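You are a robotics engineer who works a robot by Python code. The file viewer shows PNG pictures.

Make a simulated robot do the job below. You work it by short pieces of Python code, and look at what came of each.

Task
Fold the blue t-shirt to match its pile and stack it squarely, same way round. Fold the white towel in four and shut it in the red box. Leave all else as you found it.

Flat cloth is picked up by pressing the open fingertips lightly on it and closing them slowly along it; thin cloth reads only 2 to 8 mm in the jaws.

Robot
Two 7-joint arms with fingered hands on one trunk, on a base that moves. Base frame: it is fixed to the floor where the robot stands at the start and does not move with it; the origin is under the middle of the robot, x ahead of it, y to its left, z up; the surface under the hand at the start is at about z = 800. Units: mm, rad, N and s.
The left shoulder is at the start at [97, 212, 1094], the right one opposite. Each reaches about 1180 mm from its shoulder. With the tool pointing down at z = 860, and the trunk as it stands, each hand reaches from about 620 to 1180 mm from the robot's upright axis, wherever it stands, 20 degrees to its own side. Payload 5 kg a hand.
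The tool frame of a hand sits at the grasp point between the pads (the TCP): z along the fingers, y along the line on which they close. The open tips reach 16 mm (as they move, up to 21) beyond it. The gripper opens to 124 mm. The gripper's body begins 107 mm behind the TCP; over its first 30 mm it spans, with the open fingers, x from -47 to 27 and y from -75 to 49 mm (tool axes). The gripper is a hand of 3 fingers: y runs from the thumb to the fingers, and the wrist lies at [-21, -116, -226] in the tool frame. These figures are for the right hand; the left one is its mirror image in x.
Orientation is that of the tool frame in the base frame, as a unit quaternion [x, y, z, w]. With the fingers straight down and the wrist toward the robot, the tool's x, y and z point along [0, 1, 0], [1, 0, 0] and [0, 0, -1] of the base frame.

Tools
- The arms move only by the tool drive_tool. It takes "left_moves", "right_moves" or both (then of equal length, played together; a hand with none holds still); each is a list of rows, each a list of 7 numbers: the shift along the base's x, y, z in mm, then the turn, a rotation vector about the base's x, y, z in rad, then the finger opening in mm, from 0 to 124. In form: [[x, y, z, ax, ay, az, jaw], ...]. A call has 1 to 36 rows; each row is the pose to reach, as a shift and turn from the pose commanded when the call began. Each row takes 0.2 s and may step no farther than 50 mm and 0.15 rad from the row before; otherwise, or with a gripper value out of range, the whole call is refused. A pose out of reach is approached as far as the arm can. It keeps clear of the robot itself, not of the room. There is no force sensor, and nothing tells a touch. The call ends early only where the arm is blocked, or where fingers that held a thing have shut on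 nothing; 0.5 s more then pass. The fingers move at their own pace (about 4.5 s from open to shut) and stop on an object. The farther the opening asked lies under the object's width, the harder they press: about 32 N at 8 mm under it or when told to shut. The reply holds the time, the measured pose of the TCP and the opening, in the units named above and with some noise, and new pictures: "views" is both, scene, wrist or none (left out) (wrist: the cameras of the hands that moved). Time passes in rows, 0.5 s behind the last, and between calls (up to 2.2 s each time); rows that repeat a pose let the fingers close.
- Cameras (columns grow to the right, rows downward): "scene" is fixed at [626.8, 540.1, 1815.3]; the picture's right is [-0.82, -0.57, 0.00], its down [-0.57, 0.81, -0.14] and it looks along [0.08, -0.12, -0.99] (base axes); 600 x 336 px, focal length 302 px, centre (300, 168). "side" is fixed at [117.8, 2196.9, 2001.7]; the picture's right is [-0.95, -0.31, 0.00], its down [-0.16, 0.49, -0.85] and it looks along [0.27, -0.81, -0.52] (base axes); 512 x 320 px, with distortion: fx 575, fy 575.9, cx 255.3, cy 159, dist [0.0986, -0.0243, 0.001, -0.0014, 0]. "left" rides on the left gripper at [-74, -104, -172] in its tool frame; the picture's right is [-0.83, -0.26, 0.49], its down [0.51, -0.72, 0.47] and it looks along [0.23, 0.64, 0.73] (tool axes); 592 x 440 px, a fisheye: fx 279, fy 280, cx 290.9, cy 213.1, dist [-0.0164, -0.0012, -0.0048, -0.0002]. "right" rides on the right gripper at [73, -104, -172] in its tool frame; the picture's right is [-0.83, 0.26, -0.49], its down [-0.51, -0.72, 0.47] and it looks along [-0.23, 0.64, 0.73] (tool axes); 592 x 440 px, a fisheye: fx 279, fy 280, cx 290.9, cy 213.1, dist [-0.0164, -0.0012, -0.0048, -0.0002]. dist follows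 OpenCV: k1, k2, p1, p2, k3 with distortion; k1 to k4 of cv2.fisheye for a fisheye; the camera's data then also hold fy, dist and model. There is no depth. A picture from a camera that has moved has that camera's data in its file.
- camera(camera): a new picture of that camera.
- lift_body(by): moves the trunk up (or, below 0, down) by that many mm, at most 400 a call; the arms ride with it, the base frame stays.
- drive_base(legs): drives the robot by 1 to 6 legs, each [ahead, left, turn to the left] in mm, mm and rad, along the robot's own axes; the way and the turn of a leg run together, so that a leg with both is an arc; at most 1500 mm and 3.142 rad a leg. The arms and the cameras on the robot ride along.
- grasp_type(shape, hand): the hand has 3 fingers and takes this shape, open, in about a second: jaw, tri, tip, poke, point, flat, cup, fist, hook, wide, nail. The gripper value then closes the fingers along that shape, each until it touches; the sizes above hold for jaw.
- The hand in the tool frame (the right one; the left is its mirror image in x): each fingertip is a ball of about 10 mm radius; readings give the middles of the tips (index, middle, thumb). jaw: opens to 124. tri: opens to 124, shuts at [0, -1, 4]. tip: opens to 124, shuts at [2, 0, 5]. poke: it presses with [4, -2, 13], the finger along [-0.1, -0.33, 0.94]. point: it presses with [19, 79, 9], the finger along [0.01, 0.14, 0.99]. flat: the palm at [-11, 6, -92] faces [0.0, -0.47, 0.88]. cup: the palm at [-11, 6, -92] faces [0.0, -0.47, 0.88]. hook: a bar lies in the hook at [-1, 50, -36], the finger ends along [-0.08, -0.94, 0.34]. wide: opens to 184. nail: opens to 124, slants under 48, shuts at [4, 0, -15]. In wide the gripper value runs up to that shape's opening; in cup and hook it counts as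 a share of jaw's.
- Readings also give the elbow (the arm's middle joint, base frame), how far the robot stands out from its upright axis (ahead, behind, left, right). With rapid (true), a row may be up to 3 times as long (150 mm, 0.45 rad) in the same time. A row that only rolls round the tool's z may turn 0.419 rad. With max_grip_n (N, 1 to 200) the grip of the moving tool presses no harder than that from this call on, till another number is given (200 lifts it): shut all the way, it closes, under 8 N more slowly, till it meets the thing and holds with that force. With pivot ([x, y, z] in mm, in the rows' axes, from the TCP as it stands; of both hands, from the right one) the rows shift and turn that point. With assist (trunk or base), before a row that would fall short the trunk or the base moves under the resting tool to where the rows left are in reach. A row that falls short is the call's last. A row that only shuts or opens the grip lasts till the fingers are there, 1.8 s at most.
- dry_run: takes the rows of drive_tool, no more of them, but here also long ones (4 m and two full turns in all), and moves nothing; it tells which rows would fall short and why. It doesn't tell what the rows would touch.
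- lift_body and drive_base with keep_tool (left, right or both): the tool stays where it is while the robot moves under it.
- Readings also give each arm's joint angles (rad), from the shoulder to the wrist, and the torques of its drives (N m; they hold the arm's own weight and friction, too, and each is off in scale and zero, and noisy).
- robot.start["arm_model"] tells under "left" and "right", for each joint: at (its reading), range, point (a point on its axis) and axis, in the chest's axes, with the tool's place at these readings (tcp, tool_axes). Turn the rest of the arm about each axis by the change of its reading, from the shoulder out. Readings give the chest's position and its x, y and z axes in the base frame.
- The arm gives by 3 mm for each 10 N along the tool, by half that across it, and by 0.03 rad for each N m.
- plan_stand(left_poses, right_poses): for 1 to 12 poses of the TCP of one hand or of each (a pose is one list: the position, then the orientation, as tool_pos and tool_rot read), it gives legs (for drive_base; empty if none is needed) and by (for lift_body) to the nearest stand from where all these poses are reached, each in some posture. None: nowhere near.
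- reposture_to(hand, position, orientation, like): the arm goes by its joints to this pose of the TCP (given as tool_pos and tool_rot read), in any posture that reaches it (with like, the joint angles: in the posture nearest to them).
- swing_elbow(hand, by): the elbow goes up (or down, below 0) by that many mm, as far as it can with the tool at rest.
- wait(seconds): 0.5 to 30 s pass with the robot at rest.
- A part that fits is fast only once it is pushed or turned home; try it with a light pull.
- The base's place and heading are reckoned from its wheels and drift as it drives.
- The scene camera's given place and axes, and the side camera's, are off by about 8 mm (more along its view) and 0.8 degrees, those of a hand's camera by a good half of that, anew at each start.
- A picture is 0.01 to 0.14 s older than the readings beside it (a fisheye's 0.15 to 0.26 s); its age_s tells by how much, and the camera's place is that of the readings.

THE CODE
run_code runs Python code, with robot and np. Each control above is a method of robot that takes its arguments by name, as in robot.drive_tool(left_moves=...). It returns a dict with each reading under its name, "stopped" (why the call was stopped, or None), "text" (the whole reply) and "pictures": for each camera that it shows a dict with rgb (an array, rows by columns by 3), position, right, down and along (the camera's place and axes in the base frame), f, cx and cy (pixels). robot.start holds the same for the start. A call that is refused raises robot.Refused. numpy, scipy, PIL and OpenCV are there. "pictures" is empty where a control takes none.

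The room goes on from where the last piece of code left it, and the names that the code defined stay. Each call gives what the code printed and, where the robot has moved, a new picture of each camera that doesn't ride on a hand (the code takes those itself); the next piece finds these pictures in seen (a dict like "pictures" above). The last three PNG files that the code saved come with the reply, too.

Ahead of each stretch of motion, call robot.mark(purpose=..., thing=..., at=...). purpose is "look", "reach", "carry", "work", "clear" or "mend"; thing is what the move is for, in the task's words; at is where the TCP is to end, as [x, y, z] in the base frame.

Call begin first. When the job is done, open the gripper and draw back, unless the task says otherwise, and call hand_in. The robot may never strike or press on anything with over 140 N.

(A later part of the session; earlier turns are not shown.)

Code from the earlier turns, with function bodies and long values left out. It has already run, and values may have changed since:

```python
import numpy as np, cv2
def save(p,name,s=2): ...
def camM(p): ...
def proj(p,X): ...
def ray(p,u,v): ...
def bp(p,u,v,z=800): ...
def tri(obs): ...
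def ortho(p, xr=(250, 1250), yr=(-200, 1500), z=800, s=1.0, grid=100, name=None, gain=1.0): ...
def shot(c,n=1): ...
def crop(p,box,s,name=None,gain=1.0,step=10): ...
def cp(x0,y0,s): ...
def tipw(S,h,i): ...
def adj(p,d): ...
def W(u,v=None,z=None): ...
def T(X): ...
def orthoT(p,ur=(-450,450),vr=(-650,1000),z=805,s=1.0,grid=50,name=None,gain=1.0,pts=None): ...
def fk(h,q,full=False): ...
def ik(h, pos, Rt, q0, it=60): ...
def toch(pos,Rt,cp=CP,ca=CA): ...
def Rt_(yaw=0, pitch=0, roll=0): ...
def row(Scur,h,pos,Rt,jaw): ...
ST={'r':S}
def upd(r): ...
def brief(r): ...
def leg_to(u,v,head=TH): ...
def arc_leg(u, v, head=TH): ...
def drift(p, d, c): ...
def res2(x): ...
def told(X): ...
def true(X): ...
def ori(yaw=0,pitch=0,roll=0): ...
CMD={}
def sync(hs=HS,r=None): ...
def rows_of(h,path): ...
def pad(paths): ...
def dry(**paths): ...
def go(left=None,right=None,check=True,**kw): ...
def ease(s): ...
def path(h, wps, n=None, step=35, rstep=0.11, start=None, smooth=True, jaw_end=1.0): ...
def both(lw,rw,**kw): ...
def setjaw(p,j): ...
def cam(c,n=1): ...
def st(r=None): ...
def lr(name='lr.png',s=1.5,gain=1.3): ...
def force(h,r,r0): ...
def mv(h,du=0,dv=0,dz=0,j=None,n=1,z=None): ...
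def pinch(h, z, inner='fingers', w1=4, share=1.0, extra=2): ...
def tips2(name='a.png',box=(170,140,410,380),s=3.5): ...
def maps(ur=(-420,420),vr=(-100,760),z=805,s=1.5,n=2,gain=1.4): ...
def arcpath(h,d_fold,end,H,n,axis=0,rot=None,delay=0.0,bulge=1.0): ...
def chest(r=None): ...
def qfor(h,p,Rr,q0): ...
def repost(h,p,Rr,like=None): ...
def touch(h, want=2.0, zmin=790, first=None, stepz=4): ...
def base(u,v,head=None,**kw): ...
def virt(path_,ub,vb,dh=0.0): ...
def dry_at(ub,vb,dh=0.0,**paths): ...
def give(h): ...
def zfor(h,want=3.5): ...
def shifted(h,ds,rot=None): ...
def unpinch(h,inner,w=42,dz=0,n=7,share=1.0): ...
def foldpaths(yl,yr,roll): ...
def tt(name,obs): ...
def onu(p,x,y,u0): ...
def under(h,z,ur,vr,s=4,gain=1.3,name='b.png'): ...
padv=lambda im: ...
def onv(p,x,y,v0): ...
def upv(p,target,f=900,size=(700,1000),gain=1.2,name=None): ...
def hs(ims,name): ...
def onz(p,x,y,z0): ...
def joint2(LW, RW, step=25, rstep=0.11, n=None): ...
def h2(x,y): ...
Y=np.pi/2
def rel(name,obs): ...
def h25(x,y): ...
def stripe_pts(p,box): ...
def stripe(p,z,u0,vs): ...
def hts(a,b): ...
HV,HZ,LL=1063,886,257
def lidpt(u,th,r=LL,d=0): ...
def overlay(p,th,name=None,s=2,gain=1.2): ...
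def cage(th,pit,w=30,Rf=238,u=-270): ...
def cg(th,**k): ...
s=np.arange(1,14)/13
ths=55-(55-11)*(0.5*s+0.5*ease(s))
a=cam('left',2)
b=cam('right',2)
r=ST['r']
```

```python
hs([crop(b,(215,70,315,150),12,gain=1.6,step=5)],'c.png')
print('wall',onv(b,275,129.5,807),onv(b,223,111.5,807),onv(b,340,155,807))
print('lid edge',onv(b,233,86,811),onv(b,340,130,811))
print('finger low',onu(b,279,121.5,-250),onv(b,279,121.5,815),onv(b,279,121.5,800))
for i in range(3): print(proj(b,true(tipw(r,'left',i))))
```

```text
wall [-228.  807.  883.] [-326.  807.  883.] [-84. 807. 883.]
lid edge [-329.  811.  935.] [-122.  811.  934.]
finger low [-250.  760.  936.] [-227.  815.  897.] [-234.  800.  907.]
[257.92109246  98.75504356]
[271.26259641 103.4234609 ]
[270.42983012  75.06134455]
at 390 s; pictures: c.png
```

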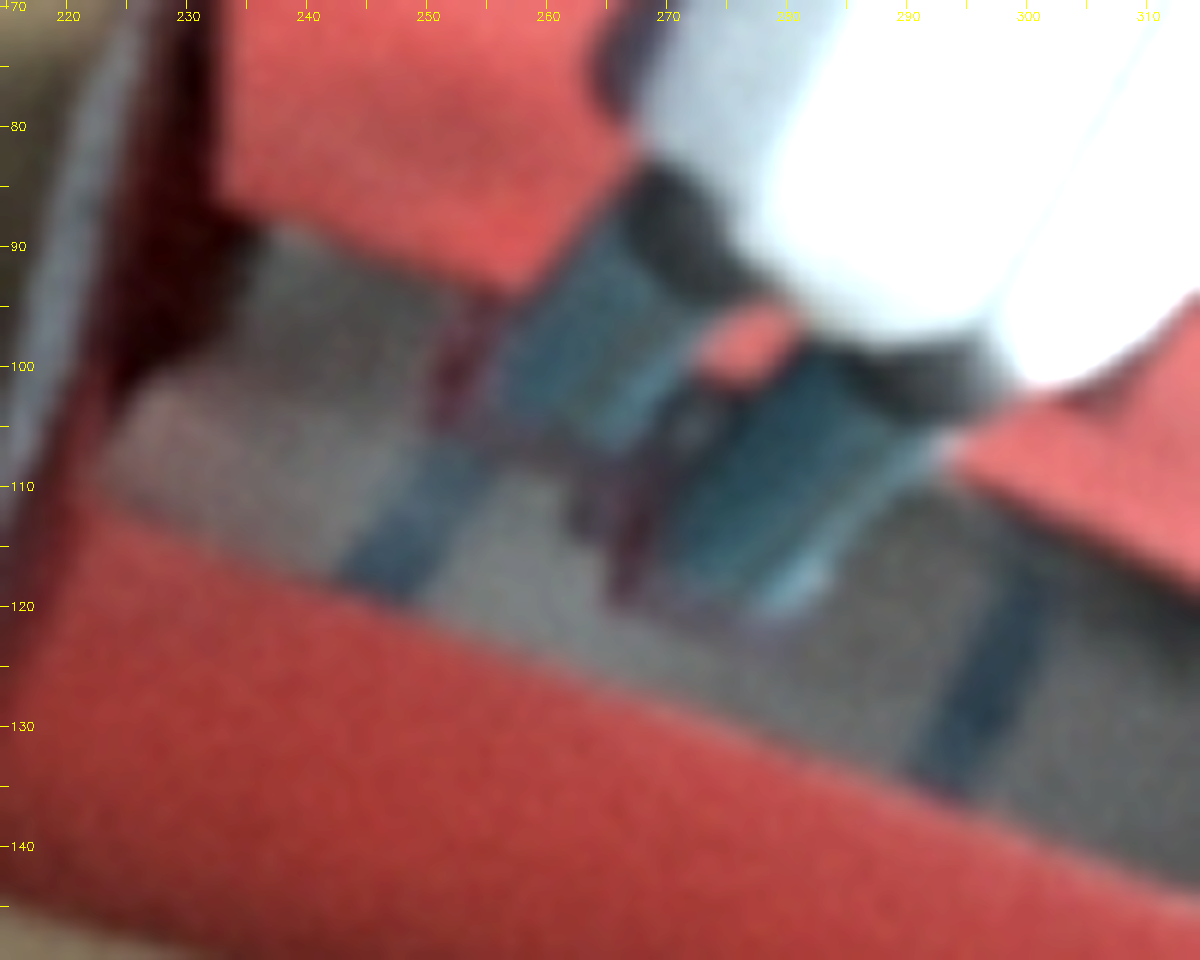

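```python
p0,o,w=CMD['left']; tip0=np.array([827.,918.])
tp=[(826,915),(824,909),(821,903.5),(817,900.5),(813,899),(809,898.5),(805,897.5),(802,896),(799.5,894),(797.5,892),(795,890),(792,888.5),(787,888),(780,890)]
p=[(p0+np.r_[0,np.array(t)-tip0],o,w) for t in tp]
robot.mark(purpose='work',thing='lid of the red box',at=W(p[-1][0]).tolist())
go(left=p); st()
a=cam('left',3); b=cam('right',3)
hs([overlay(a,0,s=1.5,gain=1.0),crop(b,(190,30,400,190),4.2,gain=1.3)],'c.png')
```

```text
t 392.9 
  left at [-269.9  796.8  909.7] cmd [-270.   796.2  908.4] w 32.3 tq [34.42, -1.77, 19.22, -2.05, -0.01, -0.02, 0.16] tips [[-8.3, 24.9, 5.0], [14.8, 24.3, 4.8], [-0.6, -24.6, 3.1]]
  right at [-279.9  499.   999.5] cmd [-280.  500. 1000.] w 118.6 tq [27.68, 0.3, 17.93, -3.7, 0.25, 1.19, 0.04] tips [[9.3, 68.5, 4.8], [-15.4, 70.9, 4.9], [-0.5, -72.9, 2.2]]
at 393 s; pictures: scene, side, c.png
```

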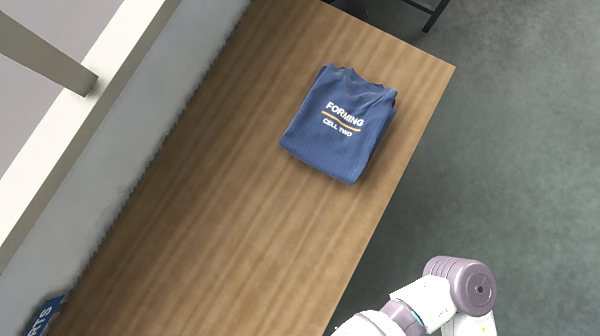

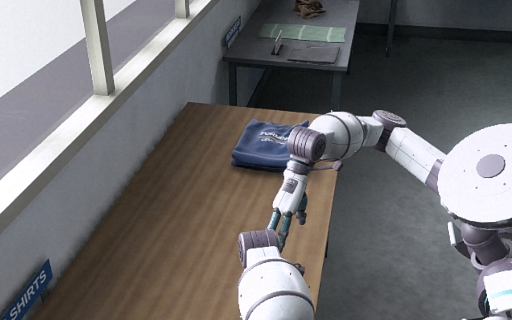

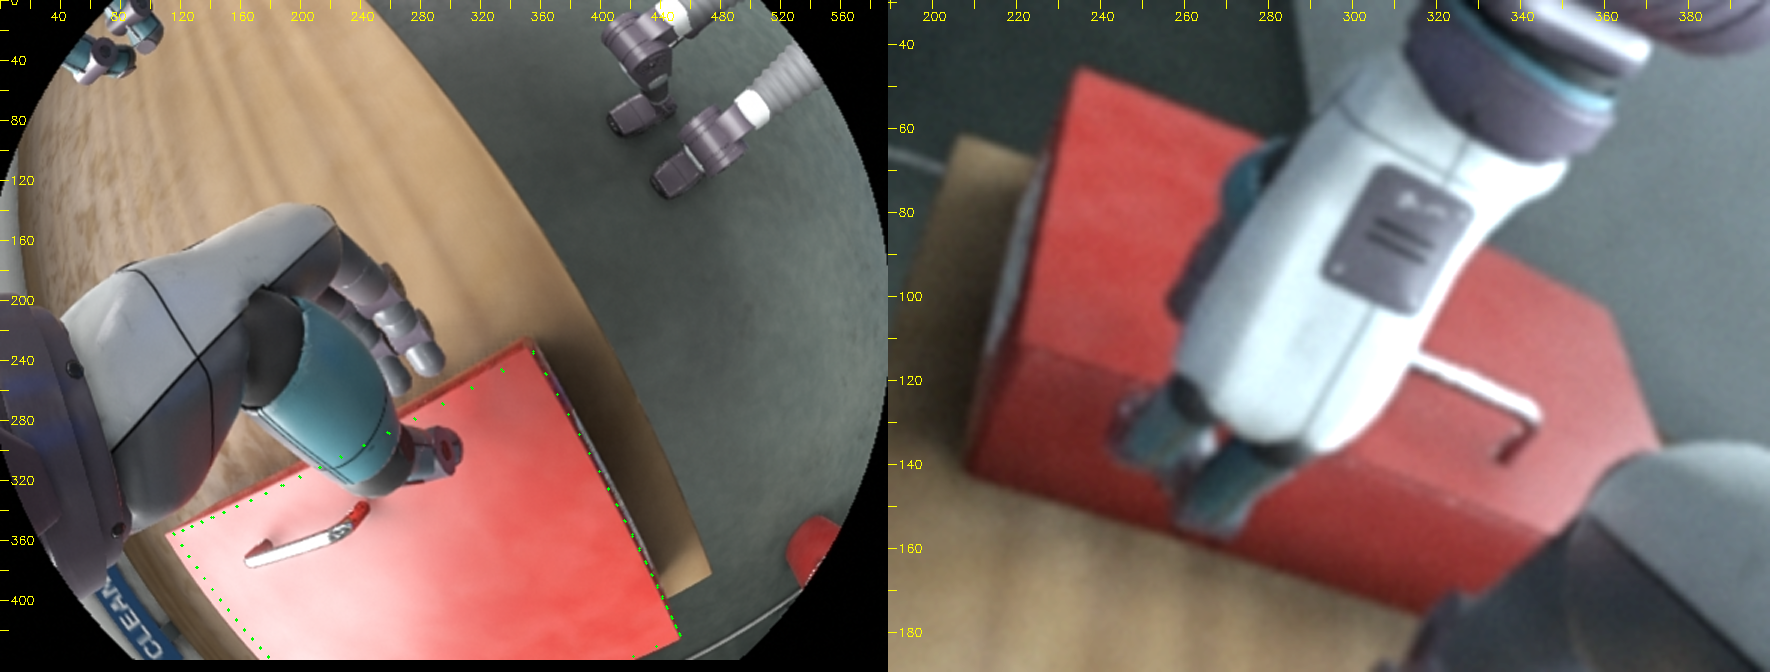

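```python
robot.mark(purpose='clear',thing='red box',at=W(-340,790,1060).tolist())
p=path('left',[((-275,785,960),ori(-Y+0.1,-0.58,0),50),((-340,790,1060),ori(-0.8,-0.1,0),124)],n=18)
go(left=p); st()
a=cam('left',3); b=cam('right',3); c=cam('scene',4); d=cam('side',4)
hs([overlay(a,0,s=1.5,gain=1.0),crop(b,(190,30,400,190),4.2,gain=1.3)],'c.png')
hs([crop(c,(260,50,420,200),6,gain=1.3),crop(d,(215,105,335,185),7,gain=1.3)],'a.png')
```

```text
t 397.1 
  left at [-340.3  790.7 1060.4] cmd [-340.  790. 1060.] w 116.7 tq [24.36, -7.05, 15.91, -6.49, -0.2, 0.89, 0.37] tips [[-9.1, 70.2, 4.2], [16.2, 70.7, 4.8], [-0.7, -71.8, 2.0]]
  right at [-279.8  499.1  999.3] cmd [-280.  500. 1000.] w 118.6 tq [28.93, -0.49, 18.05, -3.62, 0.26, 1.02, 0.05] tips [[9.3, 68.5, 4.8], [-15.4, 70.9, 4.9], [-0.5, -72.9, 2.2]]
at 397 s; pictures: scene, side, c.png, a.png
```

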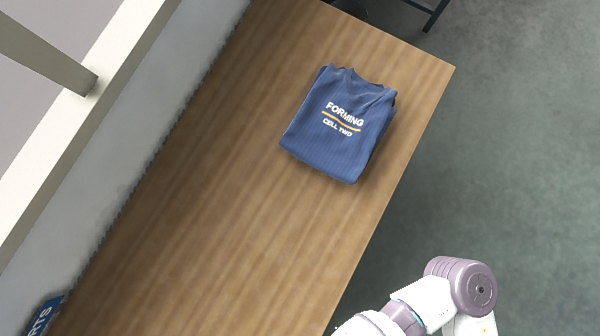

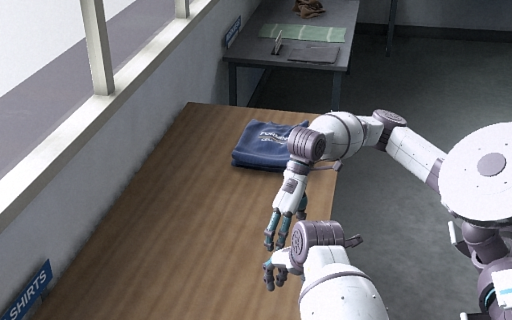

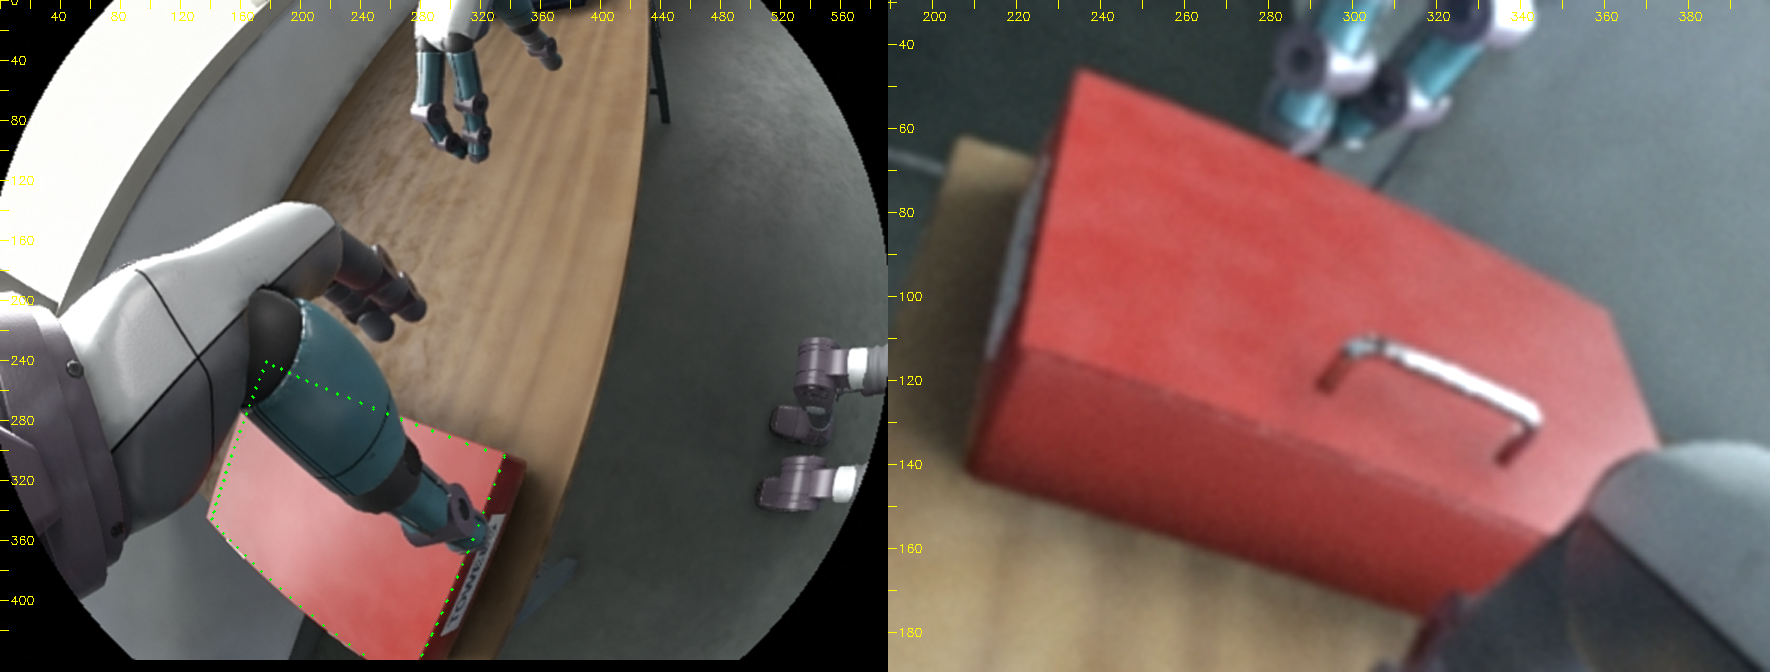

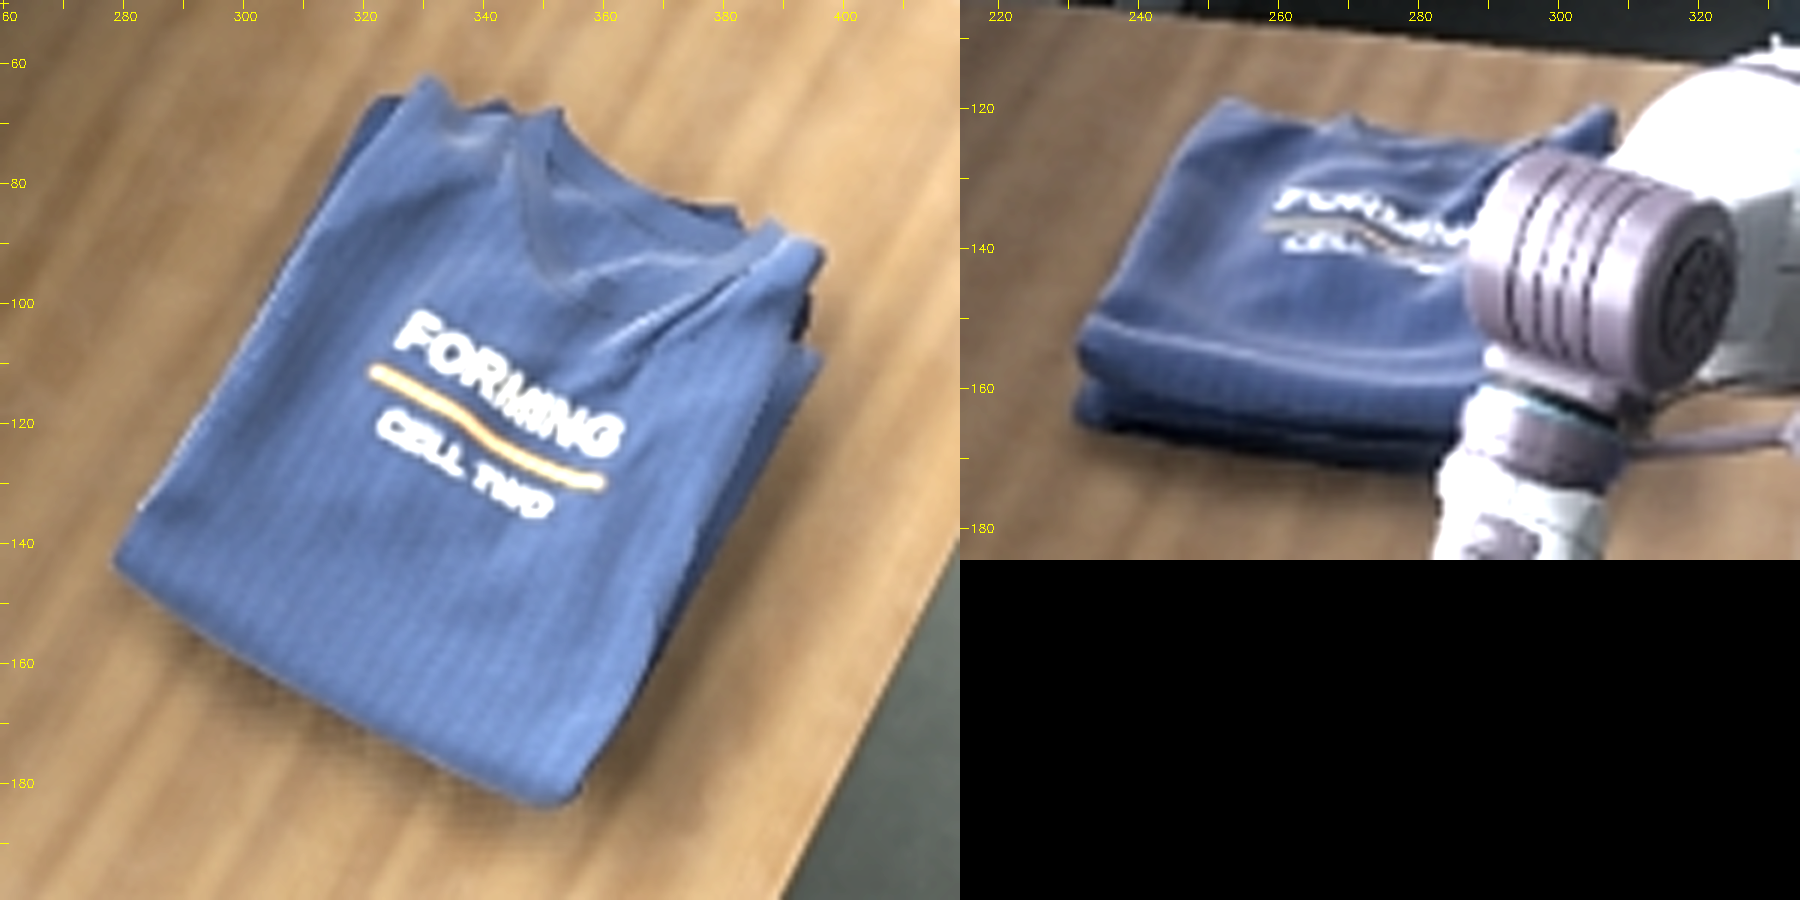

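Request:
hand_in()

```text
Handed in.
```

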